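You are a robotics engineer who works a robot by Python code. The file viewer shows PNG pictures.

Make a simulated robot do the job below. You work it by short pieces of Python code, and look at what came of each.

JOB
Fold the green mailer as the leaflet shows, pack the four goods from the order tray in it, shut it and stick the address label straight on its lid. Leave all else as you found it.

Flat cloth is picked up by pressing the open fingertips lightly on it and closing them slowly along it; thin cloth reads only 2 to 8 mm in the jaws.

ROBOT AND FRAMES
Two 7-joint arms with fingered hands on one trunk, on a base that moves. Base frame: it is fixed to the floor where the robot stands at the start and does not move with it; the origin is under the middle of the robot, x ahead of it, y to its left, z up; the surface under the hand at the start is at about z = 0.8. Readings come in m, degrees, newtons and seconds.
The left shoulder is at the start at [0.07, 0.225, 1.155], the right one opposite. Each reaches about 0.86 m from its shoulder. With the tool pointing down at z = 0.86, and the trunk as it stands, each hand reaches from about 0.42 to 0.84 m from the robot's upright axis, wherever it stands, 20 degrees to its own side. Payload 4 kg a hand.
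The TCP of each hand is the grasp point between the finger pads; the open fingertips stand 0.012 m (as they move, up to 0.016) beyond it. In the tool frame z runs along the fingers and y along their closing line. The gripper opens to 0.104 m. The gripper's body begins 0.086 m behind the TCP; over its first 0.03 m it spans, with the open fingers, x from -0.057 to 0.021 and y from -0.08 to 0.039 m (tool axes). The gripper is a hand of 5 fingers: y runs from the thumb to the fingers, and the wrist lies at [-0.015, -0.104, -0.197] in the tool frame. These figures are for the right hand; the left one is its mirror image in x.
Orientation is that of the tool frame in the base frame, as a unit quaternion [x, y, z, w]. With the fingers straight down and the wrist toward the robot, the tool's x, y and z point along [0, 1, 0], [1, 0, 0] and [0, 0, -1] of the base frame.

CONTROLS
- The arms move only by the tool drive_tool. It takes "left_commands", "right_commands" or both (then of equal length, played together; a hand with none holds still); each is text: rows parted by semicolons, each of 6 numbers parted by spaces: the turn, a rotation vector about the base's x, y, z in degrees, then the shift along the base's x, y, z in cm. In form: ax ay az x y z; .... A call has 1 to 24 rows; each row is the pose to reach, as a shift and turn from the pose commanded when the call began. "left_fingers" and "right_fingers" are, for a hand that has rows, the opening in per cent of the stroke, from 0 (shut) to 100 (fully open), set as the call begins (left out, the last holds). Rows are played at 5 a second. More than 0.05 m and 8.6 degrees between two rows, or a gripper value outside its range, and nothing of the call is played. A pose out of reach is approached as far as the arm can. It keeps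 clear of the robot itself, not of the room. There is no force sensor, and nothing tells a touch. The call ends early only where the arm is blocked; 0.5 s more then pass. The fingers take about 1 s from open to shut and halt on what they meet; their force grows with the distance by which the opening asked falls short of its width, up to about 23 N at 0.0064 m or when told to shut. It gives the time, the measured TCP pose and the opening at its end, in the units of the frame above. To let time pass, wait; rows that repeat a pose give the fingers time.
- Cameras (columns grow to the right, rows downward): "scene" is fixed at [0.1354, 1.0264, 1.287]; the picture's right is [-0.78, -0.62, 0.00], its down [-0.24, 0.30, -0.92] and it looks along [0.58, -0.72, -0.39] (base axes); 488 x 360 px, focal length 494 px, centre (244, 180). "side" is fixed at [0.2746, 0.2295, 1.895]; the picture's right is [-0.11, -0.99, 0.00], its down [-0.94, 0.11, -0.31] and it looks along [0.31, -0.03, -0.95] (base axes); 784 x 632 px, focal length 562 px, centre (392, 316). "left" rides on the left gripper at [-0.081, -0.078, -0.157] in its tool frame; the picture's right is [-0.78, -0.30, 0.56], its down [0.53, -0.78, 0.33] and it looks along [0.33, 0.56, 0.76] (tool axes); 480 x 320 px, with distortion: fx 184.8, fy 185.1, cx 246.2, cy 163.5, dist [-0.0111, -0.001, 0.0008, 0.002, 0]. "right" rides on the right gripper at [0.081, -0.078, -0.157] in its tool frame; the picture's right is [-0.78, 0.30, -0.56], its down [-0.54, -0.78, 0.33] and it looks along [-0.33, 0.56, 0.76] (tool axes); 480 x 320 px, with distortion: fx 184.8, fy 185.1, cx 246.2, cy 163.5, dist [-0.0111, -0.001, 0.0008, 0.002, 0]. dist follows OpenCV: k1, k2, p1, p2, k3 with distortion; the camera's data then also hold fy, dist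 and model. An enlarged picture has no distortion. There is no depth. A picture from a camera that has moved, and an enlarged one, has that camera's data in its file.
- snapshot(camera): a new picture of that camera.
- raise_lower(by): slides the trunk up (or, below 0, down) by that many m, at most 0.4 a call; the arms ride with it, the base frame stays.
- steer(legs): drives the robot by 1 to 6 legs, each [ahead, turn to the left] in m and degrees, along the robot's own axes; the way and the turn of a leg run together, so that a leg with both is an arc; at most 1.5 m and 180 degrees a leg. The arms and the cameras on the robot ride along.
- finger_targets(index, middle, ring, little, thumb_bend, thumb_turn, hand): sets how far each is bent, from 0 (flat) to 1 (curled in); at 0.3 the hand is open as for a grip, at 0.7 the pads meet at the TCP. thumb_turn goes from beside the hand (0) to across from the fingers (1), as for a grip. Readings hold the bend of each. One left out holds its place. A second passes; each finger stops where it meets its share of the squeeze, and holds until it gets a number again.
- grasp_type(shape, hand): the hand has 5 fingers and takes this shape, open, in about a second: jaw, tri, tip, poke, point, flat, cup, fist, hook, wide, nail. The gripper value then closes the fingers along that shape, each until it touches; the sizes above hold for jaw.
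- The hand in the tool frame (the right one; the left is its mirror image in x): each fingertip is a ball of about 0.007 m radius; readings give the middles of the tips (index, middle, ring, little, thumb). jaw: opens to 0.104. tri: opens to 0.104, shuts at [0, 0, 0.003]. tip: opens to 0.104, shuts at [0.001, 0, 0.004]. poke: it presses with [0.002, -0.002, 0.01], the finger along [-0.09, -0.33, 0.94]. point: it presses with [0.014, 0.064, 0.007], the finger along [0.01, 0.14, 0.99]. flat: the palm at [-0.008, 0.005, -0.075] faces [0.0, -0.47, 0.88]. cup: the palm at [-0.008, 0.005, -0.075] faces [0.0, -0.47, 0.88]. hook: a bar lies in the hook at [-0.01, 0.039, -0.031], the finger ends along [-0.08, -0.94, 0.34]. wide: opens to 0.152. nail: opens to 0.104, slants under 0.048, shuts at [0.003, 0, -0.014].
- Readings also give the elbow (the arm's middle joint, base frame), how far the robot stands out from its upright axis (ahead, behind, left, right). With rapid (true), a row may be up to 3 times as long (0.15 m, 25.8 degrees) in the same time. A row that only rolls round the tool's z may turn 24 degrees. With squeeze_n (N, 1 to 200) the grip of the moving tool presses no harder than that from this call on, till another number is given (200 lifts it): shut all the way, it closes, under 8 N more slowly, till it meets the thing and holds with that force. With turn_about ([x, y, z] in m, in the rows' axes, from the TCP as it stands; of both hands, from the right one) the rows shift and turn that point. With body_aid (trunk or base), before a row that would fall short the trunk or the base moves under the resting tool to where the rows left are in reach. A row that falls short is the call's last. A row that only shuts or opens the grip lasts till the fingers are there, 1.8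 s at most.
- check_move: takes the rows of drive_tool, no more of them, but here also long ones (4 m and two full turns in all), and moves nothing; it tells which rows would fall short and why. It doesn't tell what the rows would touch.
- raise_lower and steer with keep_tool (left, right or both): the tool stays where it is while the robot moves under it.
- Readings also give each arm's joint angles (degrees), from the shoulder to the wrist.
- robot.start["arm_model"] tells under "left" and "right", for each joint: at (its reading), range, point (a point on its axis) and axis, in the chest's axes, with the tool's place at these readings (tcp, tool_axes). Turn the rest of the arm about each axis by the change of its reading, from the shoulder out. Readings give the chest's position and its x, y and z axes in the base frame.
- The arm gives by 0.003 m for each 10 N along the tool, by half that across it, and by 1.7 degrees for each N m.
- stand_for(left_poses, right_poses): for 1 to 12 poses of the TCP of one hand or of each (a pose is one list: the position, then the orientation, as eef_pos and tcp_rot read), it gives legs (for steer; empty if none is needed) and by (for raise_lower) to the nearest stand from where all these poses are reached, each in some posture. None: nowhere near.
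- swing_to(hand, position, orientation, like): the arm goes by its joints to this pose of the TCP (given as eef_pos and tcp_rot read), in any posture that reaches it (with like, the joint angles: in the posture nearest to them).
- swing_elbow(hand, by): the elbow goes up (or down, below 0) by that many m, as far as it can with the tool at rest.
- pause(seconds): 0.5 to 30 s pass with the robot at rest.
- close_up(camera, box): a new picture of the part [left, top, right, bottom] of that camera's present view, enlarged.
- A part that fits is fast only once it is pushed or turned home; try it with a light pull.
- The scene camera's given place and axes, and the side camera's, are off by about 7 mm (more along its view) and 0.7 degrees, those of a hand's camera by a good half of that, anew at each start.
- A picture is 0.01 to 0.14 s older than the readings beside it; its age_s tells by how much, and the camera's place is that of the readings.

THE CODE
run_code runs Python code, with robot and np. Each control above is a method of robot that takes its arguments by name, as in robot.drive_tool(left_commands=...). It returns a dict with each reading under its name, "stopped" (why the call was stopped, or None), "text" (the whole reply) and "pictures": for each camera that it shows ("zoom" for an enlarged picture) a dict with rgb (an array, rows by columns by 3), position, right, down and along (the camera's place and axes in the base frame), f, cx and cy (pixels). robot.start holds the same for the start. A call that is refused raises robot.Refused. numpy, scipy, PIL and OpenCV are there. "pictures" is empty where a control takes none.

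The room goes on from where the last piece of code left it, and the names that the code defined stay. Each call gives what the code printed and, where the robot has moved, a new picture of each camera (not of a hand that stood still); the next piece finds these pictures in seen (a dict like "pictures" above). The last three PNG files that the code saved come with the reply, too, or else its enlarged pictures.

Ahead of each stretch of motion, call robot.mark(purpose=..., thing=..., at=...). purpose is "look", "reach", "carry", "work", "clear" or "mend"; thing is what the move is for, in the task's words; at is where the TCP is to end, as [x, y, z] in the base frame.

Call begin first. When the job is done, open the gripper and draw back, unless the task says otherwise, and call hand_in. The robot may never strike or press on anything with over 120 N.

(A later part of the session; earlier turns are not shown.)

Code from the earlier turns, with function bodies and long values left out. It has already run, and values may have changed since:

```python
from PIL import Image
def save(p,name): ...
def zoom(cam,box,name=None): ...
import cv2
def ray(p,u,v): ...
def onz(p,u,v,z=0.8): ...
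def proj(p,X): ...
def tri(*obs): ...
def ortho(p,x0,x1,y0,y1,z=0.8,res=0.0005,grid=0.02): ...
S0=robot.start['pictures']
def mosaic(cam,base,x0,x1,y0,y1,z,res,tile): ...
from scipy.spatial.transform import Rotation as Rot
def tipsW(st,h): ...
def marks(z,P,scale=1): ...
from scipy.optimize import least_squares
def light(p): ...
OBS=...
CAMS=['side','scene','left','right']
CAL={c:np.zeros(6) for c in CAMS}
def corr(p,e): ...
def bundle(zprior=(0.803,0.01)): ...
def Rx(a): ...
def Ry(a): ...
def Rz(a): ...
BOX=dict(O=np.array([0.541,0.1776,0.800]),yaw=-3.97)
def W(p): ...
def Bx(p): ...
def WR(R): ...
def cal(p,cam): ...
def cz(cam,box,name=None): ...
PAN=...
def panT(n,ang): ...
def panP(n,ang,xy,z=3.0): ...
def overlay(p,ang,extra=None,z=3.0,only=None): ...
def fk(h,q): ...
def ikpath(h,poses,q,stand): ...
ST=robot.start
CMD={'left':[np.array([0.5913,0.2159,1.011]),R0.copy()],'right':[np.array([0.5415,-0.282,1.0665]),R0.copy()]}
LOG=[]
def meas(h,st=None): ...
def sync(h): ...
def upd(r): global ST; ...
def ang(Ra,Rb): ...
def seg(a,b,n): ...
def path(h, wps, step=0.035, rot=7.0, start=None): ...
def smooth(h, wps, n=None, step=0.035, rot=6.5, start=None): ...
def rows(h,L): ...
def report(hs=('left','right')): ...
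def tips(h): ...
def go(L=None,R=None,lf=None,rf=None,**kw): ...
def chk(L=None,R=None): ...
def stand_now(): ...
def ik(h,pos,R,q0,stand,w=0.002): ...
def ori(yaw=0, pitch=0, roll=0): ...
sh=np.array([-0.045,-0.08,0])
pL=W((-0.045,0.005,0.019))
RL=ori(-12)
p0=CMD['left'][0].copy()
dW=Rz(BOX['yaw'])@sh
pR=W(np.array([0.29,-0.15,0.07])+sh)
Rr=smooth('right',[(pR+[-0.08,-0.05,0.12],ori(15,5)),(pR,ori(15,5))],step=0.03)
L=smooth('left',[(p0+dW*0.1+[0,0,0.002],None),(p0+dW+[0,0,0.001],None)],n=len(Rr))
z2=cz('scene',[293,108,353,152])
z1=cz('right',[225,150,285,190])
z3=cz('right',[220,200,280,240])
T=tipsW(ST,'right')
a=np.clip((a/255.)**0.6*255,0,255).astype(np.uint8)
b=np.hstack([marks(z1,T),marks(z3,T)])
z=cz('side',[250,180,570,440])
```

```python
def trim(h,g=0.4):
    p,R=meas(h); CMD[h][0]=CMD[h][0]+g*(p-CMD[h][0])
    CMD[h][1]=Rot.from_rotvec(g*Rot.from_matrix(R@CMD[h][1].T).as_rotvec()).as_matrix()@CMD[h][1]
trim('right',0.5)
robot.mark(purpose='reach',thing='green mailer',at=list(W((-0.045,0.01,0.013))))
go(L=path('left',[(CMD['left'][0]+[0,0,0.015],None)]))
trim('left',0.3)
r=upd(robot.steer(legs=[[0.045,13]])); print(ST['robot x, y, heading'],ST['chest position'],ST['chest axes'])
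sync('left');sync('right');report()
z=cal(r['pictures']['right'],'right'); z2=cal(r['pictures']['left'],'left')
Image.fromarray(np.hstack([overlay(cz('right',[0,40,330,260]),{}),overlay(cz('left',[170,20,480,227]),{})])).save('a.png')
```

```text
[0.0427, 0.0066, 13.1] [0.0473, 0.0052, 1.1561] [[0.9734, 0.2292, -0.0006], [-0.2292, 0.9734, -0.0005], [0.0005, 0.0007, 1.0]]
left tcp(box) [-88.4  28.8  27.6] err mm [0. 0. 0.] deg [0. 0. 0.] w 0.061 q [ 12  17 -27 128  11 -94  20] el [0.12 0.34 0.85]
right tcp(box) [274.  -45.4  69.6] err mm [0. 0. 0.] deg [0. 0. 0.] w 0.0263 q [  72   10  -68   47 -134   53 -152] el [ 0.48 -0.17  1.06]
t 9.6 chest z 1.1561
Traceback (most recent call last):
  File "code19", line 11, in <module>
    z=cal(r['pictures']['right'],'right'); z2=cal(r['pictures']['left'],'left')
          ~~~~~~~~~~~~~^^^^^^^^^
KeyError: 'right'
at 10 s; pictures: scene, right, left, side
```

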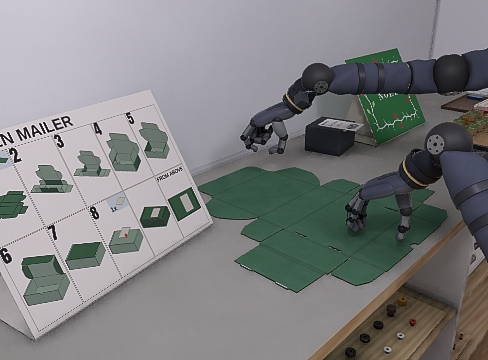

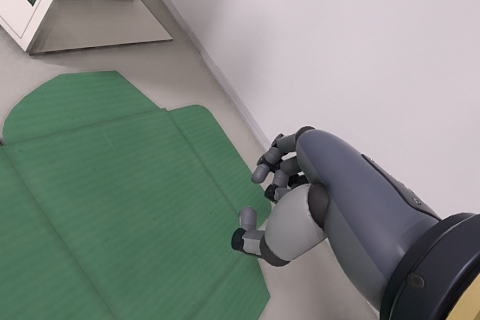

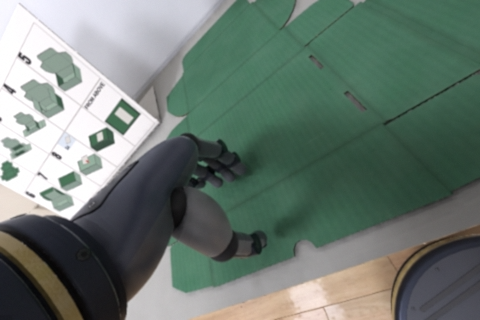

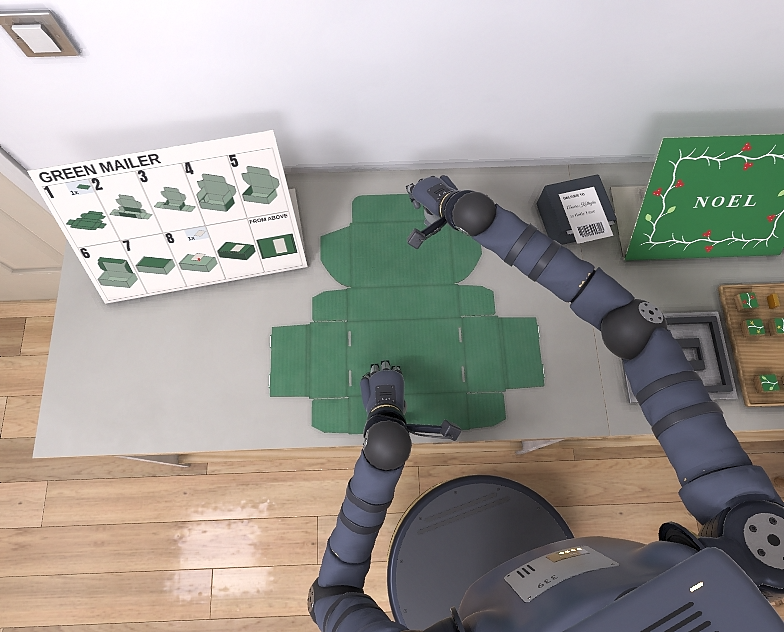

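```python
from scipy.ndimage import map_coordinates,gaussian_filter
def green(p):
    a=np.asarray(p['rgb']).astype(float); return gaussian_filter((a[...,1]-(a[...,0]+a[...,2])/2)/(a.sum(2)+25),0.8)
EDG=[('tuck',(366,-80),(366,80)),('F',(-149.5,-110),(-149.5,-15)),('F',(-149.5,15),(-149.5,110))]
for s_,c in ((1,'L'),(-1,'R')):
    for n,a,b in [('tuck',(303,102.5),(345,102.5)),('w',(292,107.3),(270.6,171)),('w',(270.6,171),(215.4,171)),('eB',(86,187.4),(131.6,187.4)),('eF',(-86,187.4),(-131.6,187.4)),('eB',(131.6,187.4),(144,164)),('eF',(-131.6,187.4),(-144,164)),
                  ('i',(74,197.5),(70.7,269.3)),('i',(-74,197.5),(-70.7,269.3)),('i',(-22,269.3),(22,269.3))]:
        EDG.append((n if n=='tuck' else n+c,(a[0],s_*a[1]),(b[0],s_*b[1])))
def edgeobs(p,cam,angs={},sr=0.005,edges=None,thr=0.03):
    pc=cal(p,cam);g=green(p);H,Wd=g.shape;out=[]
    for n,a,b in (edges or EDG):
        a=np.array(a,float);b=np.array(b,float);k=max(3,int(np.linalg.norm(b-a)/8))
        cen=W(panP(n,angs,np.mean(PAN[n][3],0)))[0]
        for t in np.linspace(0.12,0.88,k):
            xy=np.array([a+(b-a)*t,a+(b-a)*(t+0.01)]);P=W(panP(n,angs,xy))
            if (P[0]-pc['position'])@pc['along']<0.05: continue
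            q=proj(pc,P);d=q[1]-q[0];d/=np.linalg.norm(d);nr=np.array([-d[1],d[0]])
            if nr@(proj(pc,cen)[0]-q[0])>0: nr=-nr
            r=max(3,sr*pc['f']/np.linalg.norm(P[0]-pc['position']));s=np.arange(-r,r,0.25);S=q[0]+s[:,None]*nr
            if S.min()<2 or S[:,0].max()>Wd-3 or S[:,1].max()>H-3: continue
            v=map_coordinates(g,[S[:,1]-0.5,S[:,0]-0.5],order=1)
            if v[:3].mean()<0.07 or v[-3:].mean()>0.035 or v[:3].mean()-v[-3:].mean()<thr: continue
            i=np.argmin(np.gradient(v)); out.append((n,xy[0],S[i],nr))
    return out
VIEWS=[]
def addview(cam,p):
    e=edgeobs(p,cam)
    if len(e)>5: VIEWS.append((cam,light(p),np.array([panP(o[0],{},o[1])[0] for o in e]),np.array([o[2] for o in e]),np.array([o[3] for o in e]),ST['clock'] if p.get('t') is None else p['t']))
    return len(e)
for c in CAMS:
    p=dict(S0[c]);p['t']=0;print(c,addview(c,p))
for c,b in [('right',[0,40,240,200]),('right',[100,160,340,320]),('left',[150,0,390,160]),('left',[240,100,480,260]),('left',[150,160,390,320]),('side',[250,180,570,440]),('scene',[180,140,450,310])]: print(c,addview(c,zoom(c,b)))
TIPOBS=[o for o in OBS if not isinstance(o[2],str)]
def bigfit():
    keys=sorted({(v[0],v[5]) for v in VIEWS if v[0] in('left','right')})
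    x0=np.r_[np.concatenate([CAL[c] for c in CAMS]),BOX['O'],np.radians(BOX['yaw']),np.zeros(6*len(keys))]
    def f(x):
        r=[x[6*i:6*i+6]/(np.array([.005,.005,.008,.008,.008,.008])*(1 if i<2 else .6)) for i in range(4)]
        r.append([(x[26]-0.801)/0.001]); r.append(x[28:]/np.tile([.0006]*3+[.002]*3,len(keys)))
        R=Rz(np.degrees(x[27]))
        for c,p,P,S,N,t in VIEWS:
            i=CAMS.index(c);e=x[6*i:6*i+6].copy()
            if (c,t) in keys: j=28+6*keys.index((c,t));e+=x[j:j+6]
            pc=corr(p,e);X=x[24:27]+P@R.T
            sg=0.3+0.0005*pc['f']/np.linalg.norm(X-pc['position'],axis=1)
            r.append(np.sum((proj(pc,X)-S)*N,1)/sg/1.5)
        for c,p,X,u,v,s in TIPOBS:
            i=CAMS.index(c); r.append((proj(corr(p,x[6*i:6*i+6]),X)[0]-[u,v])/(s*1.3))
        return np.concatenate(r)
    s=least_squares(f,x0,x_scale=0.01,loss='soft_l1',f_scale=2)
    for i,c in enumerate(CAMS): CAL[c]=s.x[6*i:6*i+6]; print(c,s.x[6*i:6*i+3]*1000,np.degrees(s.x[6*i+3:6*i+6]))
    BOX['O']=s.x[24:27].copy();BOX['yaw']=np.degrees(s.x[27]);print(BOX,np.median(np.abs(s.fun)))
bigfit()
Image.fromarray(np.hstack([overlay(cz('right',[0,40,330,260]),{}),overlay(cz('left',[170,20,480,227]),{})])).save('a.png')
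```

```text
side 147
scene 121
left 80
right 52
right 27
right 19
left 42
left 11
left 26
side 113
scene 131
side [-4.7772 -1.2436 -2.1701] [-0.1266 -0.0908 -0.0882]
scene [-0.3612 -1.2573  1.7621] [-0.343  -0.1991  0.2037]
left [ 1.0224 -5.9682 -3.0661] [-0.3533  0.0192  0.1688]
right [-1.6456 -1.0261  5.1393] [-0.4155 -0.0473  0.0093]
{'O': array([0.5402, 0.1784, 0.8005]), 'yaw': np.float64(-4.094335818819043)} 0.210230788263718
at 10 s; pictures: a.png
```

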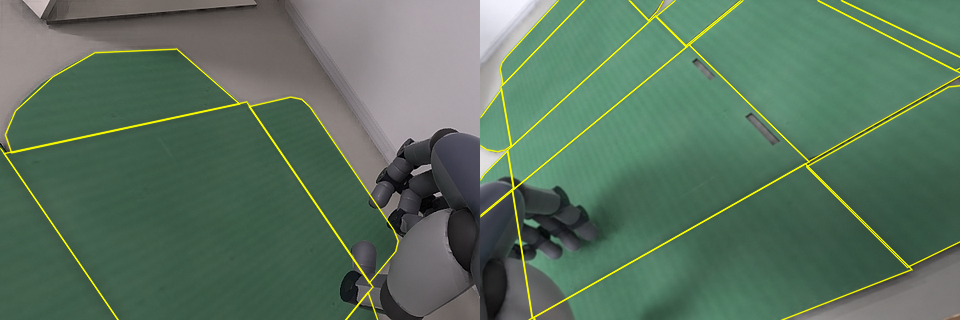

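```python
def tcp_for(tip_box,R,tip_tool): return W(tip_box)-R@np.array(tip_tool)
pL=W((-0.047,0.005,0.012)); RL=ori(-12)
RR=ori(5,-4); pR=tcp_for((0.300,-0.132,0.022),RR,(0.002,0.026,-0.010))
robot.mark(purpose='reach',thing='green mailer lid',at=list(pR))
Rr=smooth('right',[(pR+[0,0,0.04],RR),(pR,RR)],step=0.025)
L=smooth('left',[(pL+[0,0,0.02],RL),(pL,RL)],n=len(Rr))
go(L=L,R=Rr,rf=38); report(); print(tips('left'),tips('right')); print(ST['right_fingertips'],ST['right_bend'])
def view(cam,centre,size,angs=None,extra=None,gam=0.7,name=None,base=None):
    p=cal(base or robot.snapshot(camera=cam)['pictures'][cam],cam);H,Wd=p['rgb'].shape[:2]
    c=W(centre);q=proj(p,c)[0];w=min(Wd,size*p['f']/((c-p['position'])@p['along']));h=w*H/Wd
    u=np.clip(q[0]-w/2,0,Wd-w);v=np.clip(q[1]-h/2,0,H-h)
    z=cz(cam,[u,v,min(Wd,u+w),min(H,v+h)]);z['raw']=z['rgb']
    z['rgb']=np.clip((np.asarray(z['rgb'])/255.)**gam*255,0,255).astype(np.uint8)
    z['im']=overlay(z,angs,extra) if angs is not None else (marks(z,extra) if extra is not None else z['rgb'])
    if name: Image.fromarray(z['im']).save(name)
    return z
def join(name,*zs):
    ims=[z['im'] if isinstance(z,dict) else z for z in zs];H=max(i.shape[0] for i in ims)
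    Image.fromarray(np.hstack([np.pad(i,((0,H-i.shape[0]),(0,0),(0,0))) for i in ims])).save(name)
join('a.png',view('scene',(0.28,-0.132,0.025),0.13),view('right',(0.29,-0.132,0.012),0.09))
```

```text
left tcp(box) [-47.2   6.9  14.4] err mm [-0.   1.9  2.4] deg [-0.2 -0.1 -0. ] w 0.0608 q [ 18  16 -29 118  20 -87   9] el [0.16 0.35 0.86]
right tcp(box) [ 273.8 -135.3   17. ] err mm [0.2 1.  3.1] deg [0.1 0.3 0.1] w 0.0409 q [  69   15  -69   48 -139   64 -131] el [ 0.48 -0.19  1.04]
t 11.2 chest z 1.1545
[[-11.5  -6.8  10.4]
 [ -7.6   9.4  11.5]
 [ -3.5  25.4  14.6]
 [  3.2  38.5  25.7]
 [-85.2  14.5  11.4]] [[ 301.3 -131.8   28.6]
 [ 274.5 -144.6   64.3]
 [ 273.2 -160.8   72.3]
 [ 273.8 -171.2   78.7]
 [ 247.5 -134.9   34.6]]
[[0.001, 0.0268, -0.0137], [-0.0093, -0.0037, -0.0472], [-0.0253, -0.007, -0.055], [-0.0357, -0.0078, -0.0614], [0.0028, -0.0274, -0.0156]] [0.64, 0.93, 0.95, 0.96, 0.44, 1.0]
at 11 s; pictures: scene, right, left, side, a.png
```

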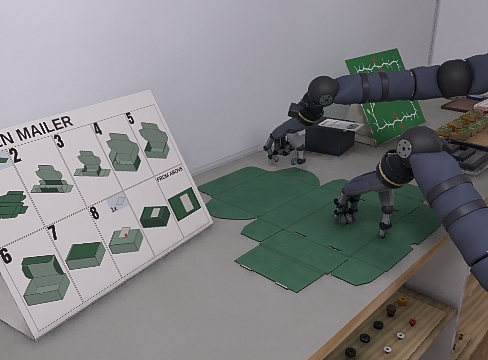

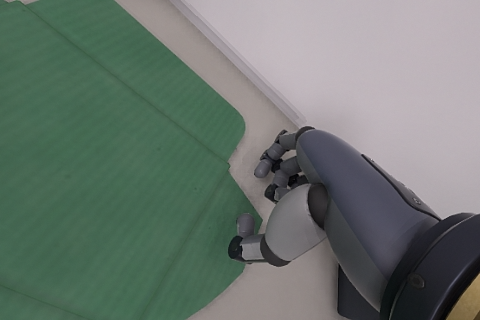

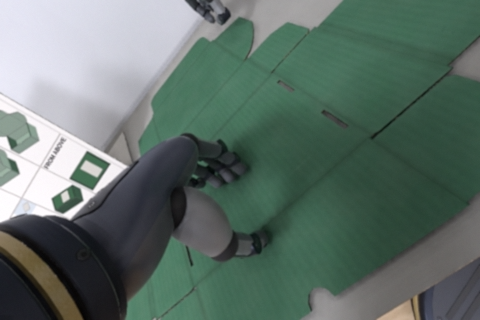

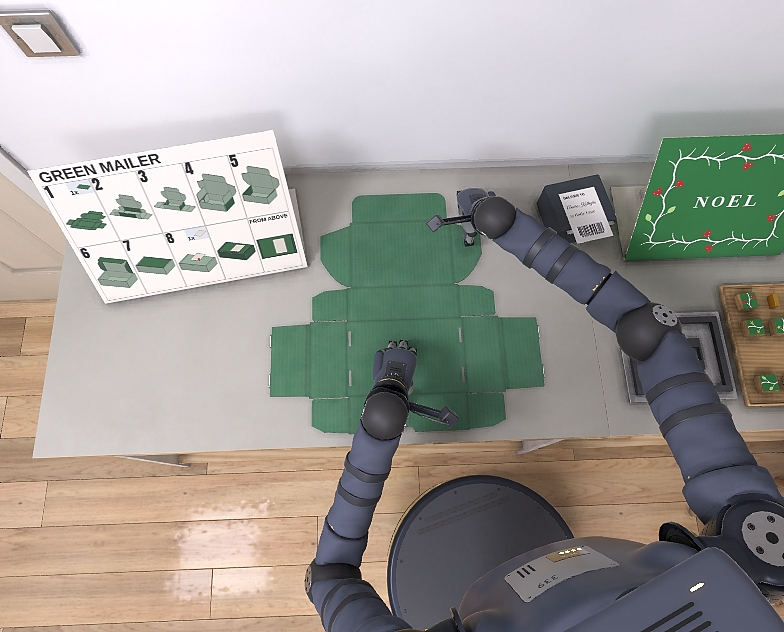

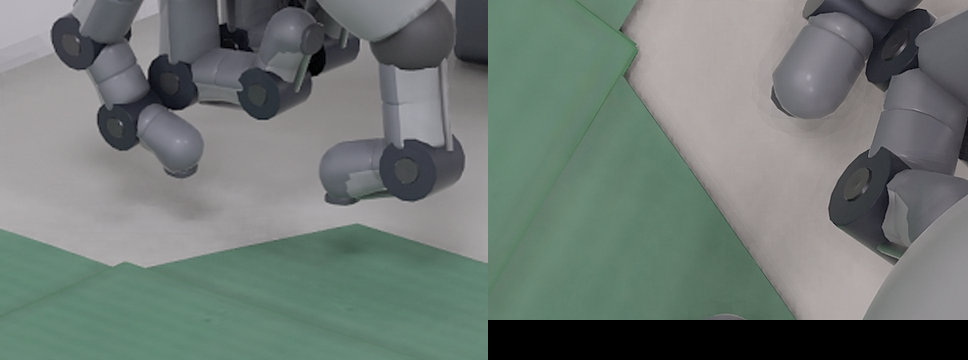

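```python
def rel(h,d_box,R=None): return (CMD[h][0]+Rz(BOX['yaw'])@np.array(d_box,float)/1000,R)
robot.mark(purpose='work',thing='green mailer lid',at=list(rel('right',(-13,0,-21))[0]))
go(R=path('right',[rel('right',(-5,0,-15))+(0.008,),rel('right',(-7,0,-21))+(0.003,)])); report(['right']); print(tips('right')[[0,4]],ST['right_bend'])
a=view('scene',(0.28,-0.132,0.015),0.11);b=view('right',(0.288,-0.132,0.004),0.06)
go(R=path('right',[rel('right',(-6,0,0))+(0.002,)])); report(); print(tips('right')[[0,4]],ST['right_bend'])
join('a.png',a,b)
join('b.png',view('scene',(0.28,-0.132,0.015),0.11),view('right',(0.288,-0.132,0.004),0.06))
```

```text
right tcp(box) [ 266.3 -136.4   -5.8] err mm [-0.4 -0.1  1.3] deg [ 0.3 -0.   0.1] w 0.0398 q [  67   15  -70   49 -140   62 -129] el [ 0.48 -0.19  1.03]
t 13.4 chest z 1.1545
[[ 293.5 -132.7    6.1]
 [ 239.9 -136.1   11.7]] [0.66, 0.93, 0.95, 0.96, 0.44, 1.0]
left tcp(box) [-46.4   5.4  14.5] err mm [0.7 0.4 2.5] deg [-0.1 -0.4 -0. ] w 0.0606 q [ 18  16 -29 118  20 -86   9] el [0.16 0.35 0.86]
right tcp(box) [ 261.1 -137.2   -5.6] err mm [ 0.4 -0.9  1.5] deg [ 0.2 -0.1  0.1] w 0.0413 q [  66   16  -71   52 -141   63 -128] el [ 0.48 -0.2   1.03]
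t 14.4 chest z 1.1545
[[ 290.8 -133.5    6.4]
 [ 234.7 -136.8   11.8]] [0.64, 0.93, 0.95, 0.96, 0.44, 1.0]
at 14 s; pictures: scene, right, side, a.png, b.png
```

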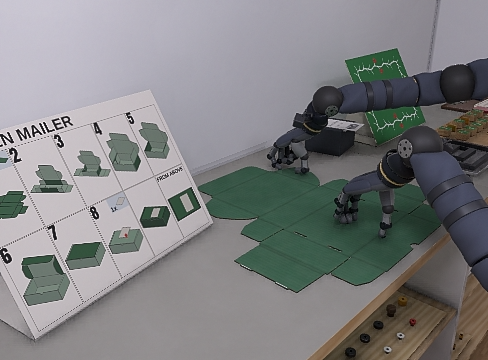

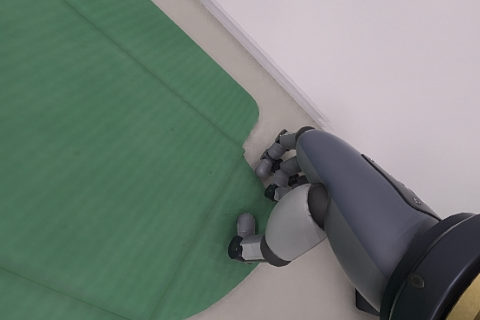

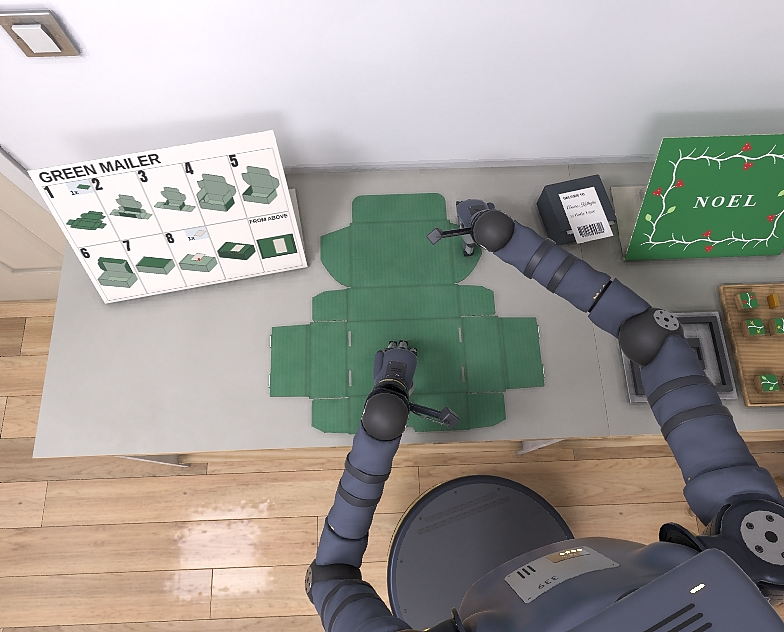

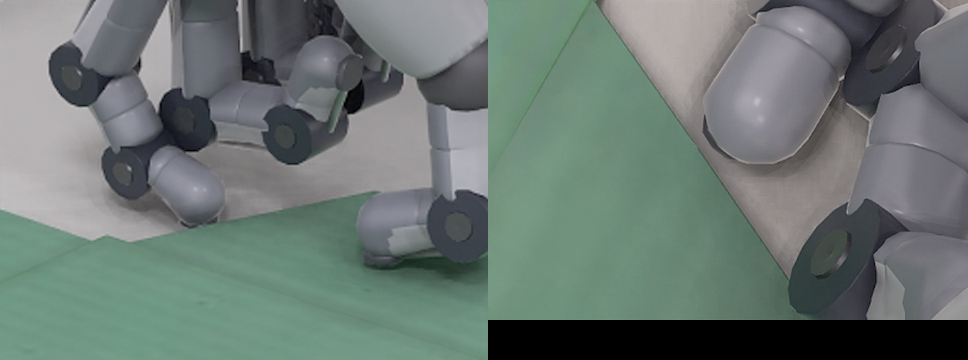

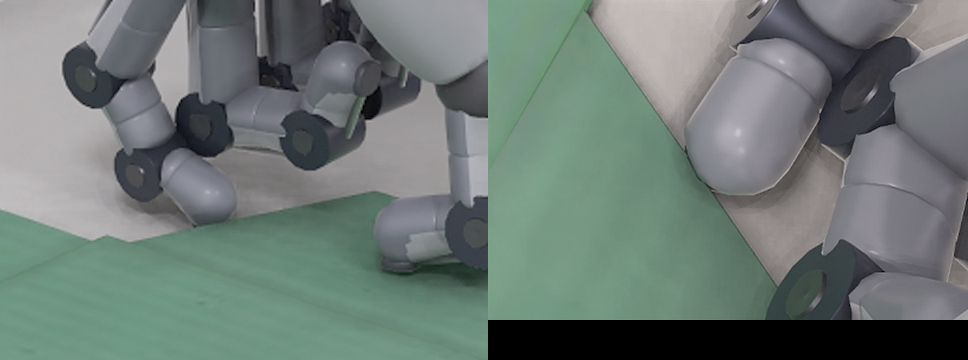

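```python
a=view('scene',(0.262,-0.134,0.008),0.085,extra=tipsW(ST,'right'));b=view('right',(0.262,-0.134,0.006),0.11,extra=tipsW(ST,'right'))
join('a.png',cv2.resize(a['im'],None,fx=1.5,fy=1.5,interpolation=cv2.INTER_CUBIC),cv2.resize(b['im'],None,fx=1.5,fy=1.5,interpolation=cv2.INTER_CUBIC))
c=view('scene',(0.24,-0.12,0.008),0.2,angs={});d=view('right',(0.26,-0.12,0.006),0.16,angs={})
join('b.png',c,d)
print(a['f']/np.linalg.norm(a['position']-W((0.29,-0.13,0)))*1.5/1000)
```

```text
8.418817391196654
at 14 s; pictures: a.png, b.png
```

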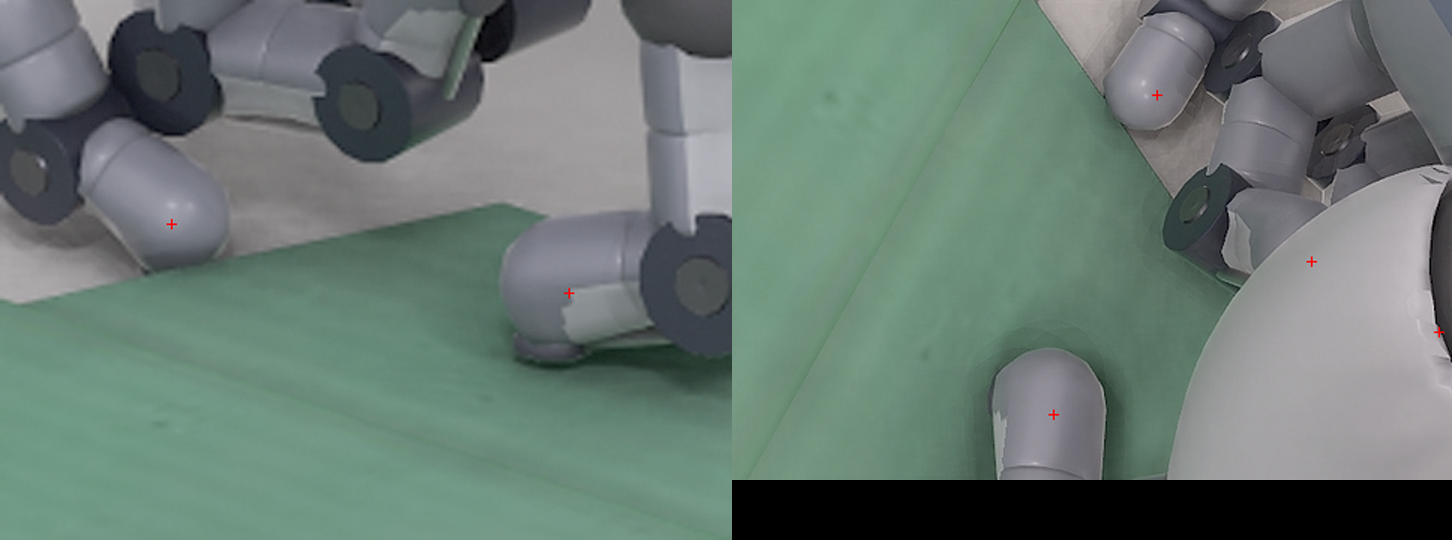

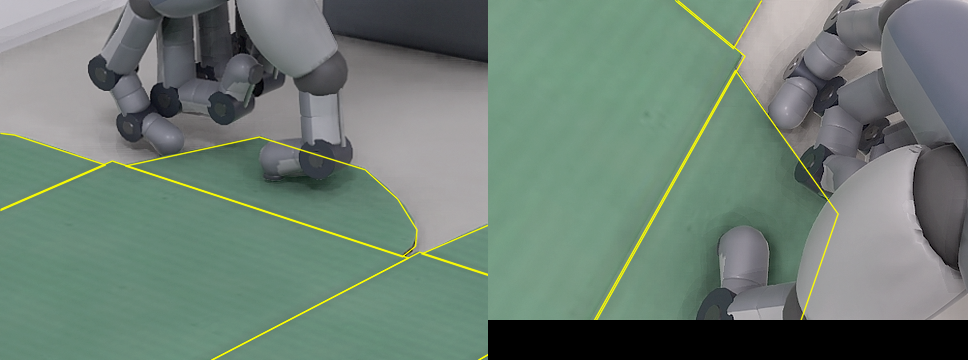

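```python
go(R=path('right',[rel('right',(-3,0.5,0))+(0.0015,),rel('right',(-4,0.5,8))+(0.003,),rel('right',(-5,0.5,20))+(0.004,)])); report(); print(tips('right')[[0,4]],ST['right_bend'])
join('a.png',view('scene',(0.2,-0.06,0.015),0.4,angs={}),view('right',(0.285,-0.132,0.02),0.09))
```

```text
left tcp(box) [-47.3   6.8  14.1] err mm [-0.1  1.8  2.1] deg [-0.1 -0.4  0.2] w 0.0606 q [ 18  16 -29 118  20 -86   9] el [0.16 0.35 0.86]
right tcp(box) [ 254.2 -137.    12. ] err mm [-1.6 -1.1 -0.9] deg [ 0.2 -0.1  0.1] w 0.0391 q [  67   18  -69   56 -141   66 -127] el [ 0.47 -0.21  1.04]
t 16.9 chest z 1.1548
[[ 280.1 -133.3   24.7]
 [ 227.7 -136.6   29.4]] [0.67, 0.93, 0.95, 0.96, 0.44, 1.0]
at 17 s; pictures: scene, right, side, a.png
```

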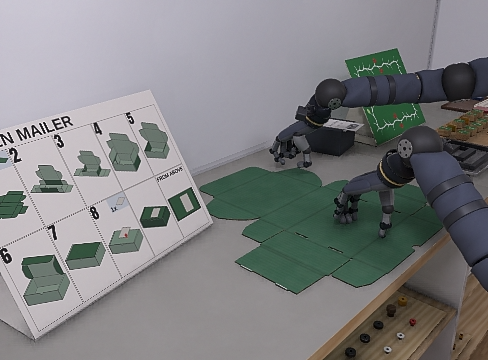

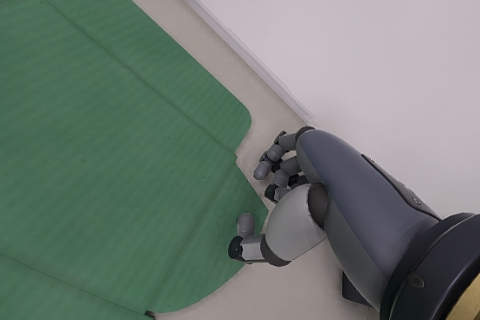

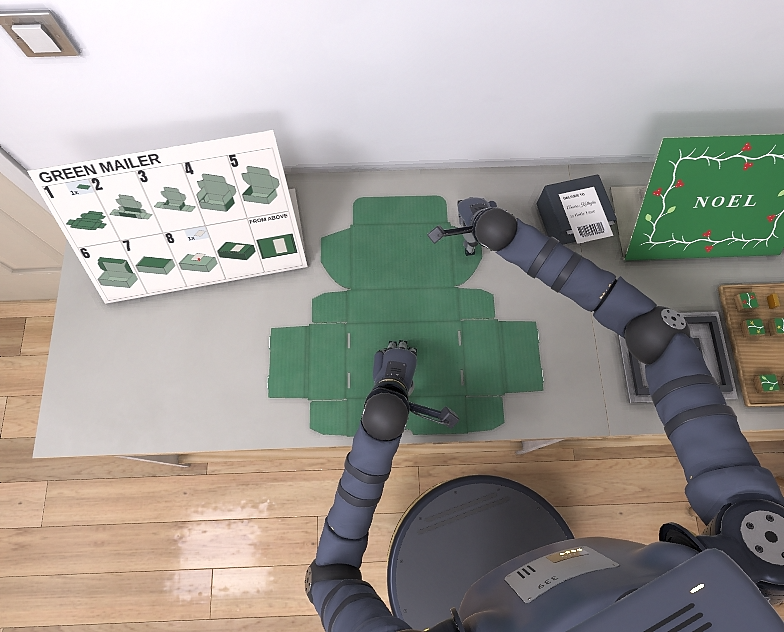

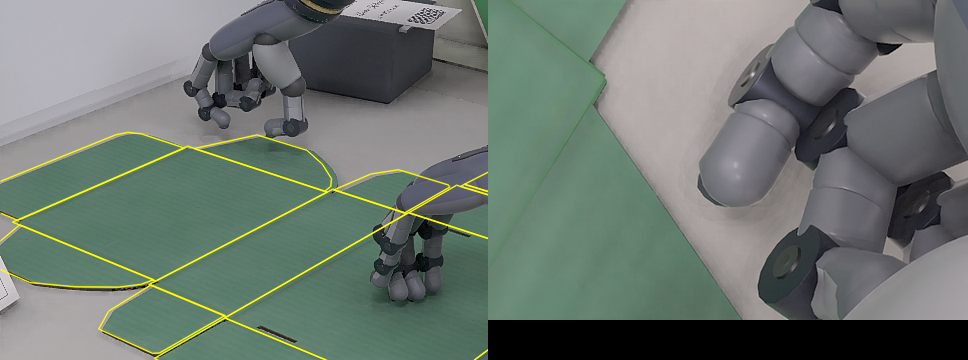

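```python
def fitbox(views,angs={},edges=None,sr=0.008,free=(),iters=2,quiet=False):
    angs=dict(angs)
    for it in range(iters):
        E=[(cal(p,c),edgeobs(p,c,angs,sr if it==0 else 0.003,edges)) for c,p in views]
        O0=BOX['O'].copy();y0=BOX['yaw']
        def f(x):
            A=dict(angs);A.update({n:angs.get(n,0)+x[3+i]*100 for i,n in enumerate(free)})
            R=Rz(y0+x[2]*100);T={n:panT(n,A) for n in PAN};r=[x[3:]*2]
            for pc,e in E:
                if not e: continue
                P=np.array([T[o[0]][0]@np.r_[o[1],3]/1e3+T[o[0]][1] for o in e]);X=O0+[x[0],x[1],0]+P@R.T
                r.append(np.sum((proj(pc,X)-np.array([o[2] for o in e]))*np.array([o[3] for o in e]),1)*np.linalg.norm(X-pc['position'],axis=1)/pc['f']*1000)
            return np.concatenate(r)
        s=least_squares(f,np.zeros(3+len(free)),loss='cauchy',f_scale=1.0,x_scale=0.01)
        BOX['O']=O0+[s.x[0],s.x[1],0];BOX['yaw']=y0+s.x[2]*100
        angs.update({n:angs.get(n,0)+s.x[3+i]*100 for i,n in enumerate(free)})
    if not quiet: print('box',BOX['O'],round(BOX['yaw'],2),'n',[len(e) for _,e in E],'med',np.median(np.abs(s.fun)).round(2),{n:round(angs[n],1) for n in free})
    return angs
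fitbox([('side',zoom('side',[250,180,570,440])),('scene',zoom('scene',[180,140,450,310]))],iters=3)
T=tipsW(ST,'left')
a=view('scene',(-0.045,0.01,0.015),0.12,extra=T);b=view('left',(-0.045,0.01,0.008),0.13,extra=T)
join('a.png',cv2.resize(a['im'],None,fx=1.5,fy=1.5,interpolation=cv2.INTER_CUBIC),cv2.resize(b['im'],None,fx=1.5,fy=1.5,interpolation=cv2.INTER_CUBIC))
print(a['f']/np.linalg.norm(a['position']-W((-0.04,0,0)))*1.5/1000,tips('left'))
for l in LOG: print(l['clock'],l['left_eef_pos'],l['left_bend'],l['right_eef_pos'])
```

```text
box [0.5349 0.1809 0.8005] -4.78 n [133, 117] med 0.24 {}
5.731313618910084 [[ -6.1  -9.1  10.3]
 [ -1.9   7.7  10.7]
 [  1.5  23.2  14.6]
 [  7.9  36.5  25.7]
 [-80.4  12.1  11.8]]
2.1 [0.4967, 0.1849, 0.8185] [0.46, 0.46, 0.46, 0.44, 0.45, 0.99] [0.5422, -0.2821, 1.0664]
2.9 [0.4985, 0.1851, 0.8154] [0.46, 0.46, 0.46, 0.44, 0.45, 0.99] [0.5417, -0.2825, 1.0666]
3.8 [0.4986, 0.1852, 0.8152] [0.47, 0.46, 0.46, 0.44, 0.48, 0.99] [0.5418, -0.2825, 1.0665]
7.3 [0.446, 0.1074, 0.815] [0.46, 0.46, 0.46, 0.44, 0.44, 1.0] [0.7683, -0.0704, 0.8679]
8.0 [0.4459, 0.1092, 0.8279] [0.46, 0.46, 0.46, 0.44, 0.48, 1.0] [0.7683, -0.0706, 0.8684]
9.6 [0.4548, 0.2125, 0.8276] [0.46, 0.46, 0.46, 0.44, 0.47, 1.0] [0.8112, 0.1133, 0.8696]
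11.2 [0.4936, 0.1886, 0.8149] [0.46, 0.46, 0.46, 0.44, 0.47, 1.0] [0.8036, 0.0239, 0.8175]
13.4 [0.4934, 0.1882, 0.8154] [0.46, 0.46, 0.46, 0.44, 0.48, 1.0] [0.796, 0.0233, 0.7947]
14.4 [0.4943, 0.1871, 0.815] [0.46, 0.46, 0.46, 0.44, 0.48, 1.0] [0.7908, 0.0229, 0.7949]
16.9 [0.4935, 0.1885, 0.8146] [0.46, 0.46, 0.46, 0.44, 0.48, 1.0] [0.7839, 0.0236, 0.8125]
at 17 s; pictures: a.png
```

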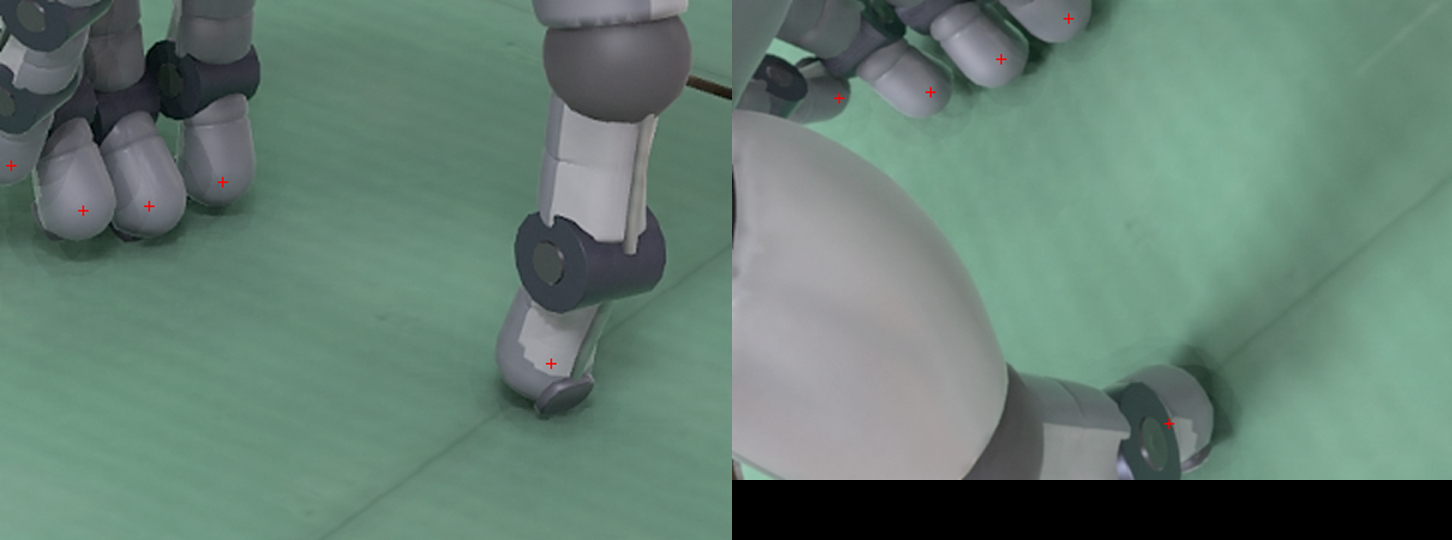

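```python
RR=ori(0,-4); pR=tcp_for((0.300,-0.132,0.018),RR,(0.0005,0.0575,0.0035))
pL=W((-0.066,0.0,0.022)); RL=ori(-8)
robot.mark(purpose='mend',thing='green mailer',at=list(pL-[0,0,0.012]))
Rr=path('right',[(CMD['right'][0]+[0,0,0.012],None),(pR,RR,0.008)])
L=path('left',[(CMD['left'][0]+[0,0,0.008],None),(pL,RL,0.01)])
go(L=L,R=Rr,rf=100)
upd(robot.finger_targets(hand='left',index=0.25,middle=0.22,ring=0.2,little=0.25,thumb_bend=0.25))
report(); print(tips('left'),tips('right')[[0,4]]); print(ST['left_fingertips'],ST['left_bend'])
join('a.png',view('scene',(-0.06,0.0,0.03),0.2),view('scene',(0.27,-0.132,0.03),0.15))
```

```text
left tcp(box) [-66.    0.4  23.7] err mm [0.  0.4 1.7] deg [ 0.3  0.1 -0.1] w 0.1076 q [ 15  17 -29 124  17 -91  13] el [0.14 0.35 0.85]
right tcp(box) [ 241.9 -131.5   25.7] err mm [-0.9  1.1  0.2] deg [ 0.2 -0.2 -0.1] w 0.0922 q [  67   19  -70   63 -144   74 -118] el [ 0.47 -0.22  1.04]
t 20.0 chest z 1.1548
[[  -8.5  -13.6   20.4]
 [   7.8    1.    21.2]
 [   7.6   19.    29.1]
 [  -2.5   35.6   43.2]
 [-127.7   12.8   24. ]] [[ 299.8 -132.3   19.5]
 [ 182.5 -131.6   27.4]]
[[-0.0057, 0.0589, 0.0031], [0.0111, 0.073, 0.0024], [0.0289, 0.0702, -0.0054], [0.0439, 0.0579, -0.0194], [0.0036, -0.0628, -0.0002]] [0.3, 0.22, 0.23, 0.28, 0.35, 0.99]
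at 20 s; pictures: scene, right, left, side, a.png
```

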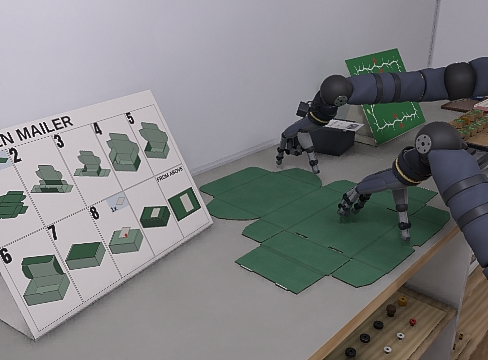

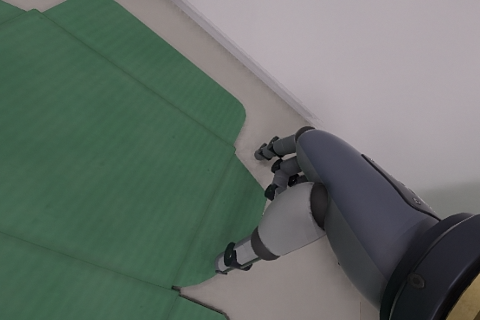

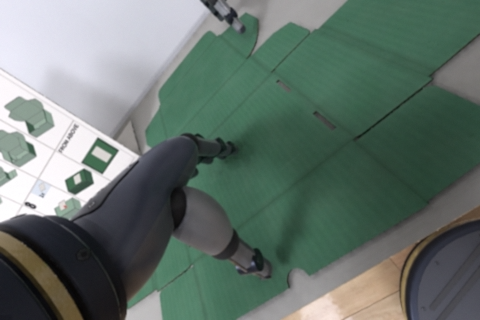

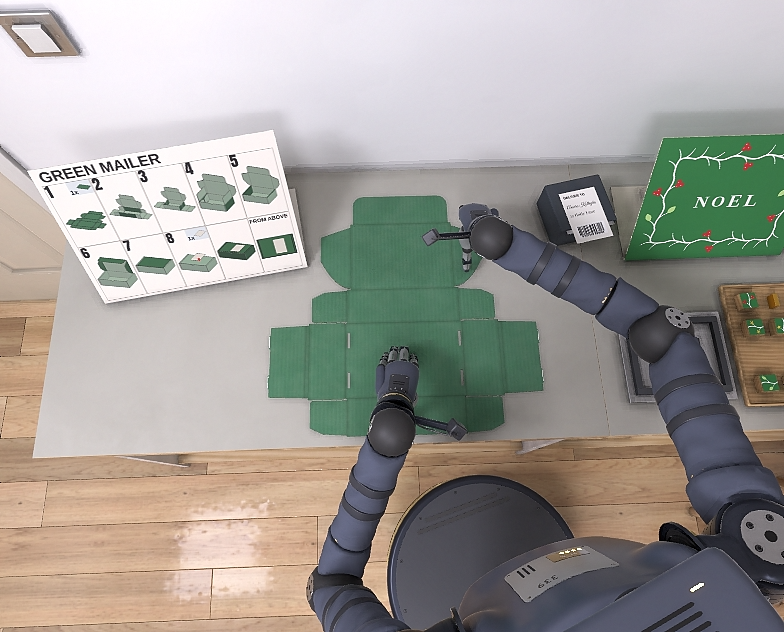

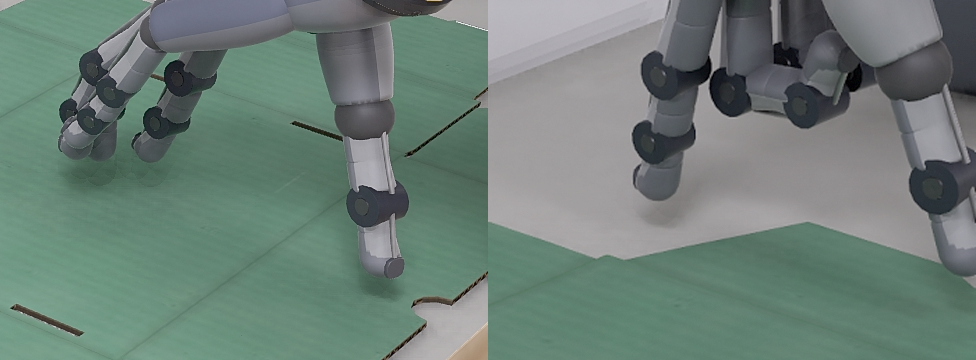

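```python
robot.mark(purpose='work',thing='green mailer lid',at=list(rel('right',(-14,0,10))[0]))
L=path('left',[rel('left',(0,0,-11),ori(-8,1.4))+(0.008,),rel('left',(0,0,-18),ori(-8,1.4))+(0.004,)])
Rr=path('right',[rel('right',(-5,0,-9))+(0.006,),rel('right',(-7,0,-14))+(0.003,)])
go(L=L,R=Rr); report(); print(tips('left')[[0,1,4]],tips('right')[[0,4]])
go(R=path('right',[rel('right',(-7,1,0))+(0.0025,)])); report(['right']); print(tips('right')[[0,4]],ST['right_fingertips'][0],ST['right_bend'])
a=view('scene',(0.28,-0.132,0.015),0.11)
go(R=path('right',[rel('right',(-1,0,6))+(0.002,),rel('right',(-2.5,0,18))+(0.004,)])); report(); print(tips('right')[[0,4]],ST['right_fingertips'][0],ST['right_bend'])
join('a.png',a,view('scene',(0.2,-0.06,0.015),0.4,angs={}))
```

```text
left tcp(box) [-66.4  -0.7   8.4] err mm [-0.5 -0.6  4.4] deg [0.3 0.2 0. ] w 0.1153 q [ 13  17 -30 123  16 -86  13] el [0.13 0.35 0.85]
right tcp(box) [ 234.9 -133.5   11.5] err mm [-1.1 -0.9 -0. ] deg [ 0.2 -0.2 -0.1] w 0.0922 q [  65   19  -70   64 -145   73 -116] el [ 0.47 -0.22  1.03]
t 21.9 chest z 1.1549
[[  -2.3  -16.7    9. ]
 [   7.5   -0.7    8.7]
 [-128.4   12.     7. ]] [[ 292.8 -134.3    5.3]
 [ 175.5 -133.6   13.2]]
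right tcp(box) [ 226.8 -131.9   12.7] err mm [-2.1 -0.2  1.2] deg [ 0.3 -0.3 -0.1] w 0.0929 q [  65   20  -71   67 -145   74 -115] el [ 0.47 -0.23  1.03]
t 23.1 chest z 1.1556
[[ 286.8 -131.3    7.2]
 [ 167.4 -132.    14.4]] [0.0006, 0.0602, 0.0016] [0.29, 0.93, 0.95, 0.96, 0.34, 0.97]
left tcp(box) [-66.3  -1.    8.4] err mm [-0.4 -0.9  4.4] deg [ 0.3  0.2 -0.1] w 0.1157 q [ 13  17 -30 123  16 -86  13] el [0.13 0.35 0.85]
right tcp(box) [ 225.8 -131.4   31.4] err mm [-0.6  0.2  1.9] deg [ 0.2 -0.2 -0.1] w 0.0969 q [  66   20  -70   68 -144   76 -115] el [ 0.47 -0.23  1.04]
t 25.2 chest z 1.1556
[[ 282.8 -130.4   24.8]
 [ 165.7 -130.2   33.8]] [0.001, 0.0573, 0.0028] [0.31, 0.93, 0.95, 0.96, 0.34, 0.97]
at 25 s; pictures: scene, right, left, side, a.png
```

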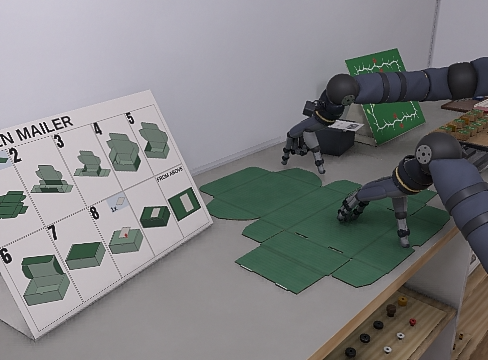

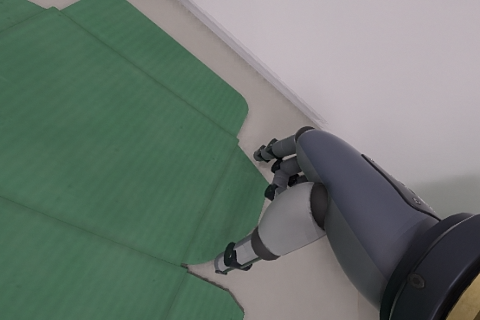

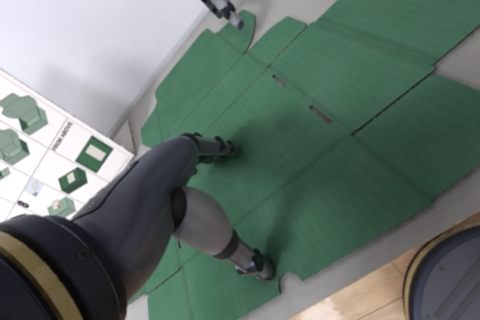

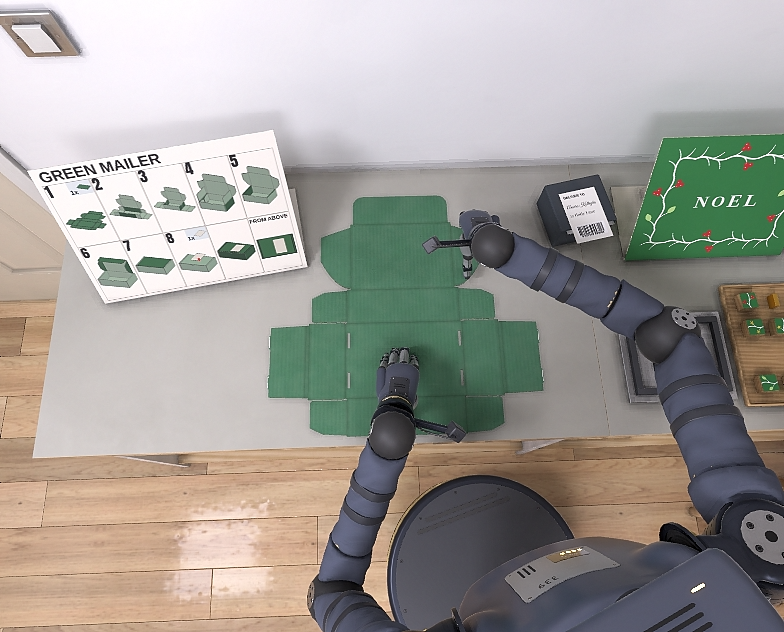

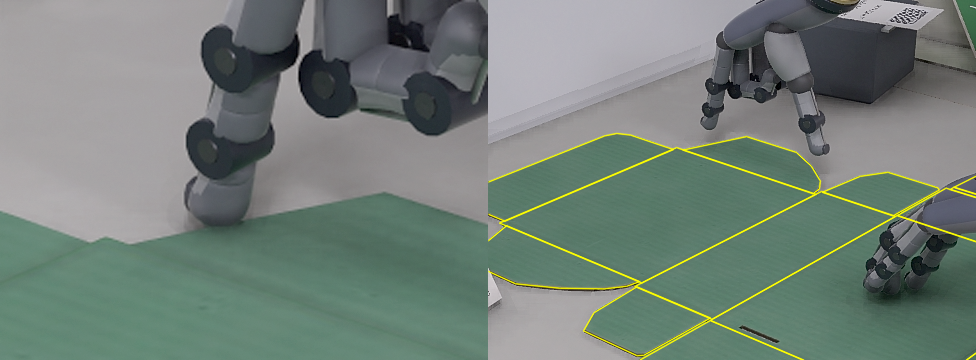

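```python
fitbox([('side',zoom('side',[250,180,570,440])),('scene',zoom('scene',[180,140,450,310]))])
def circ(z,P,r=0.007):
    im=z['im'].copy()
    for X in np.atleast_2d(P):
        q=proj(z,X)[0];d=X-z['position'];n=d/np.linalg.norm(d);u=np.cross(n,[0,0,1.]);u/=np.linalg.norm(u);v=np.cross(n,u)
        t=np.linspace(0,2*np.pi,17)[:-1]
        for c in proj(z,X+r*(np.cos(t)[:,None]*u+np.sin(t)[:,None]*v)):
            if np.abs(c).max()<5000: cv2.circle(im,(int(c[0]),int(c[1])),1,(255,0,0),-1)
    return im
T=tipsW(ST,'right')
a=view('scene',(0.275,-0.131,0.014),0.075,angs={});b=view('right',(0.283,-0.128,0.018),0.06,angs={});c=view('left',(0.275,-0.131,0.014),0.12,angs={})
join('a.png',circ(a,T[0]),circ(b,T[0]),circ(c,T[0]))
print(a['f']/np.linalg.norm(a['position']-T[0])/1000,b['f']/np.linalg.norm(b['position']-T[0])/1000,c['f']/np.linalg.norm(c['position']-T[0])/1000)
print(proj(a,T[0]),proj(b,T[0]),proj(c,T[0]))
```

```text
box [0.5349 0.181  0.8005] -4.78 n [128, 130] med 0.24 {}
6.148341799944289 8.084777489117135 3.0735708035928977
[[202.4471 106.8625]] [[287.8443 153.5369]] [[204.2913 117.0704]]
at 29 s; pictures: a.png
```

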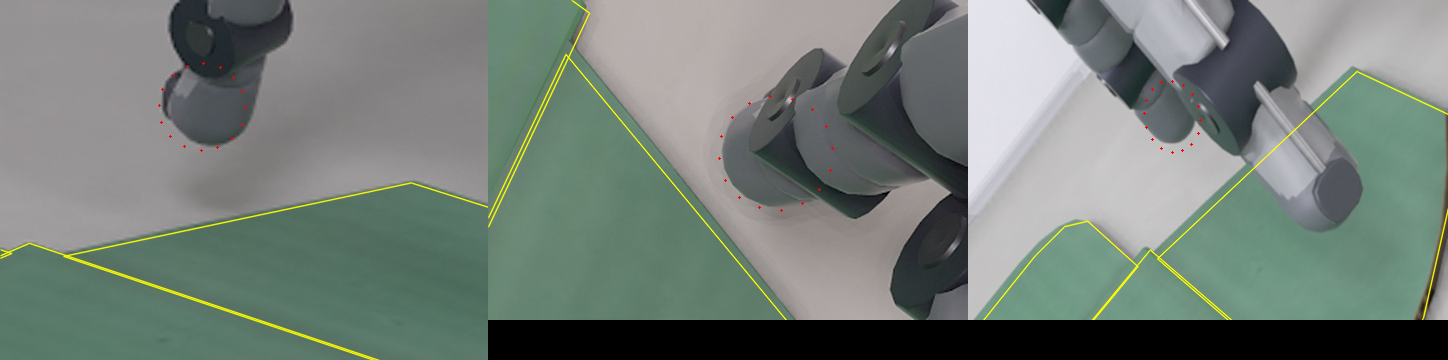

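```python
robot.mark(purpose='mend',thing='green mailer lid',at=list(rel('right',(0,0,-24))[0]))
go(R=path('right',[rel('right',(11,-1,-10))+(0.008,),rel('right',(10,-1,-21))+(0.004,),rel('right',(0.5,1,-25))+(0.0025,)])); report(); print(tips('right')[[0,4]],ST['right_fingertips'][0],ST['right_bend'])
T=tipsW(ST,'right')
a=view('scene',(0.275,-0.131,0.014),0.075,angs={});b=view('right',(0.283,-0.128,0.008),0.06,angs={});c=view('left',(0.275,-0.131,0.014),0.12,angs={})
join('a.png',a,b,c)
```

```text
left tcp(box) [-66.5  -1.    8.3] err mm [-0.6 -0.9  4.3] deg [ 0.3  0.2 -0.1] w 0.1159 q [ 13  17 -30 123  16 -87  13] el [0.13 0.35 0.85]
right tcp(box) [ 227.8 -131.3    8.2] err mm [ 0.8 -0.9  3.7] deg [ 0.1 -0.9 -0.3] w 0.0988 q [  64   20  -70   66 -147   74 -115] el [ 0.46 -0.22  1.02]
t 31.1 chest z 1.1548
[[ 288.4 -133.     4.4]
 [ 167.7 -130.     9.8]] [-0.0014, 0.0607, 0.0005] [0.28, 0.93, 0.95, 0.96, 0.34, 0.97]
at 31 s; pictures: scene, right, side, a.png
```

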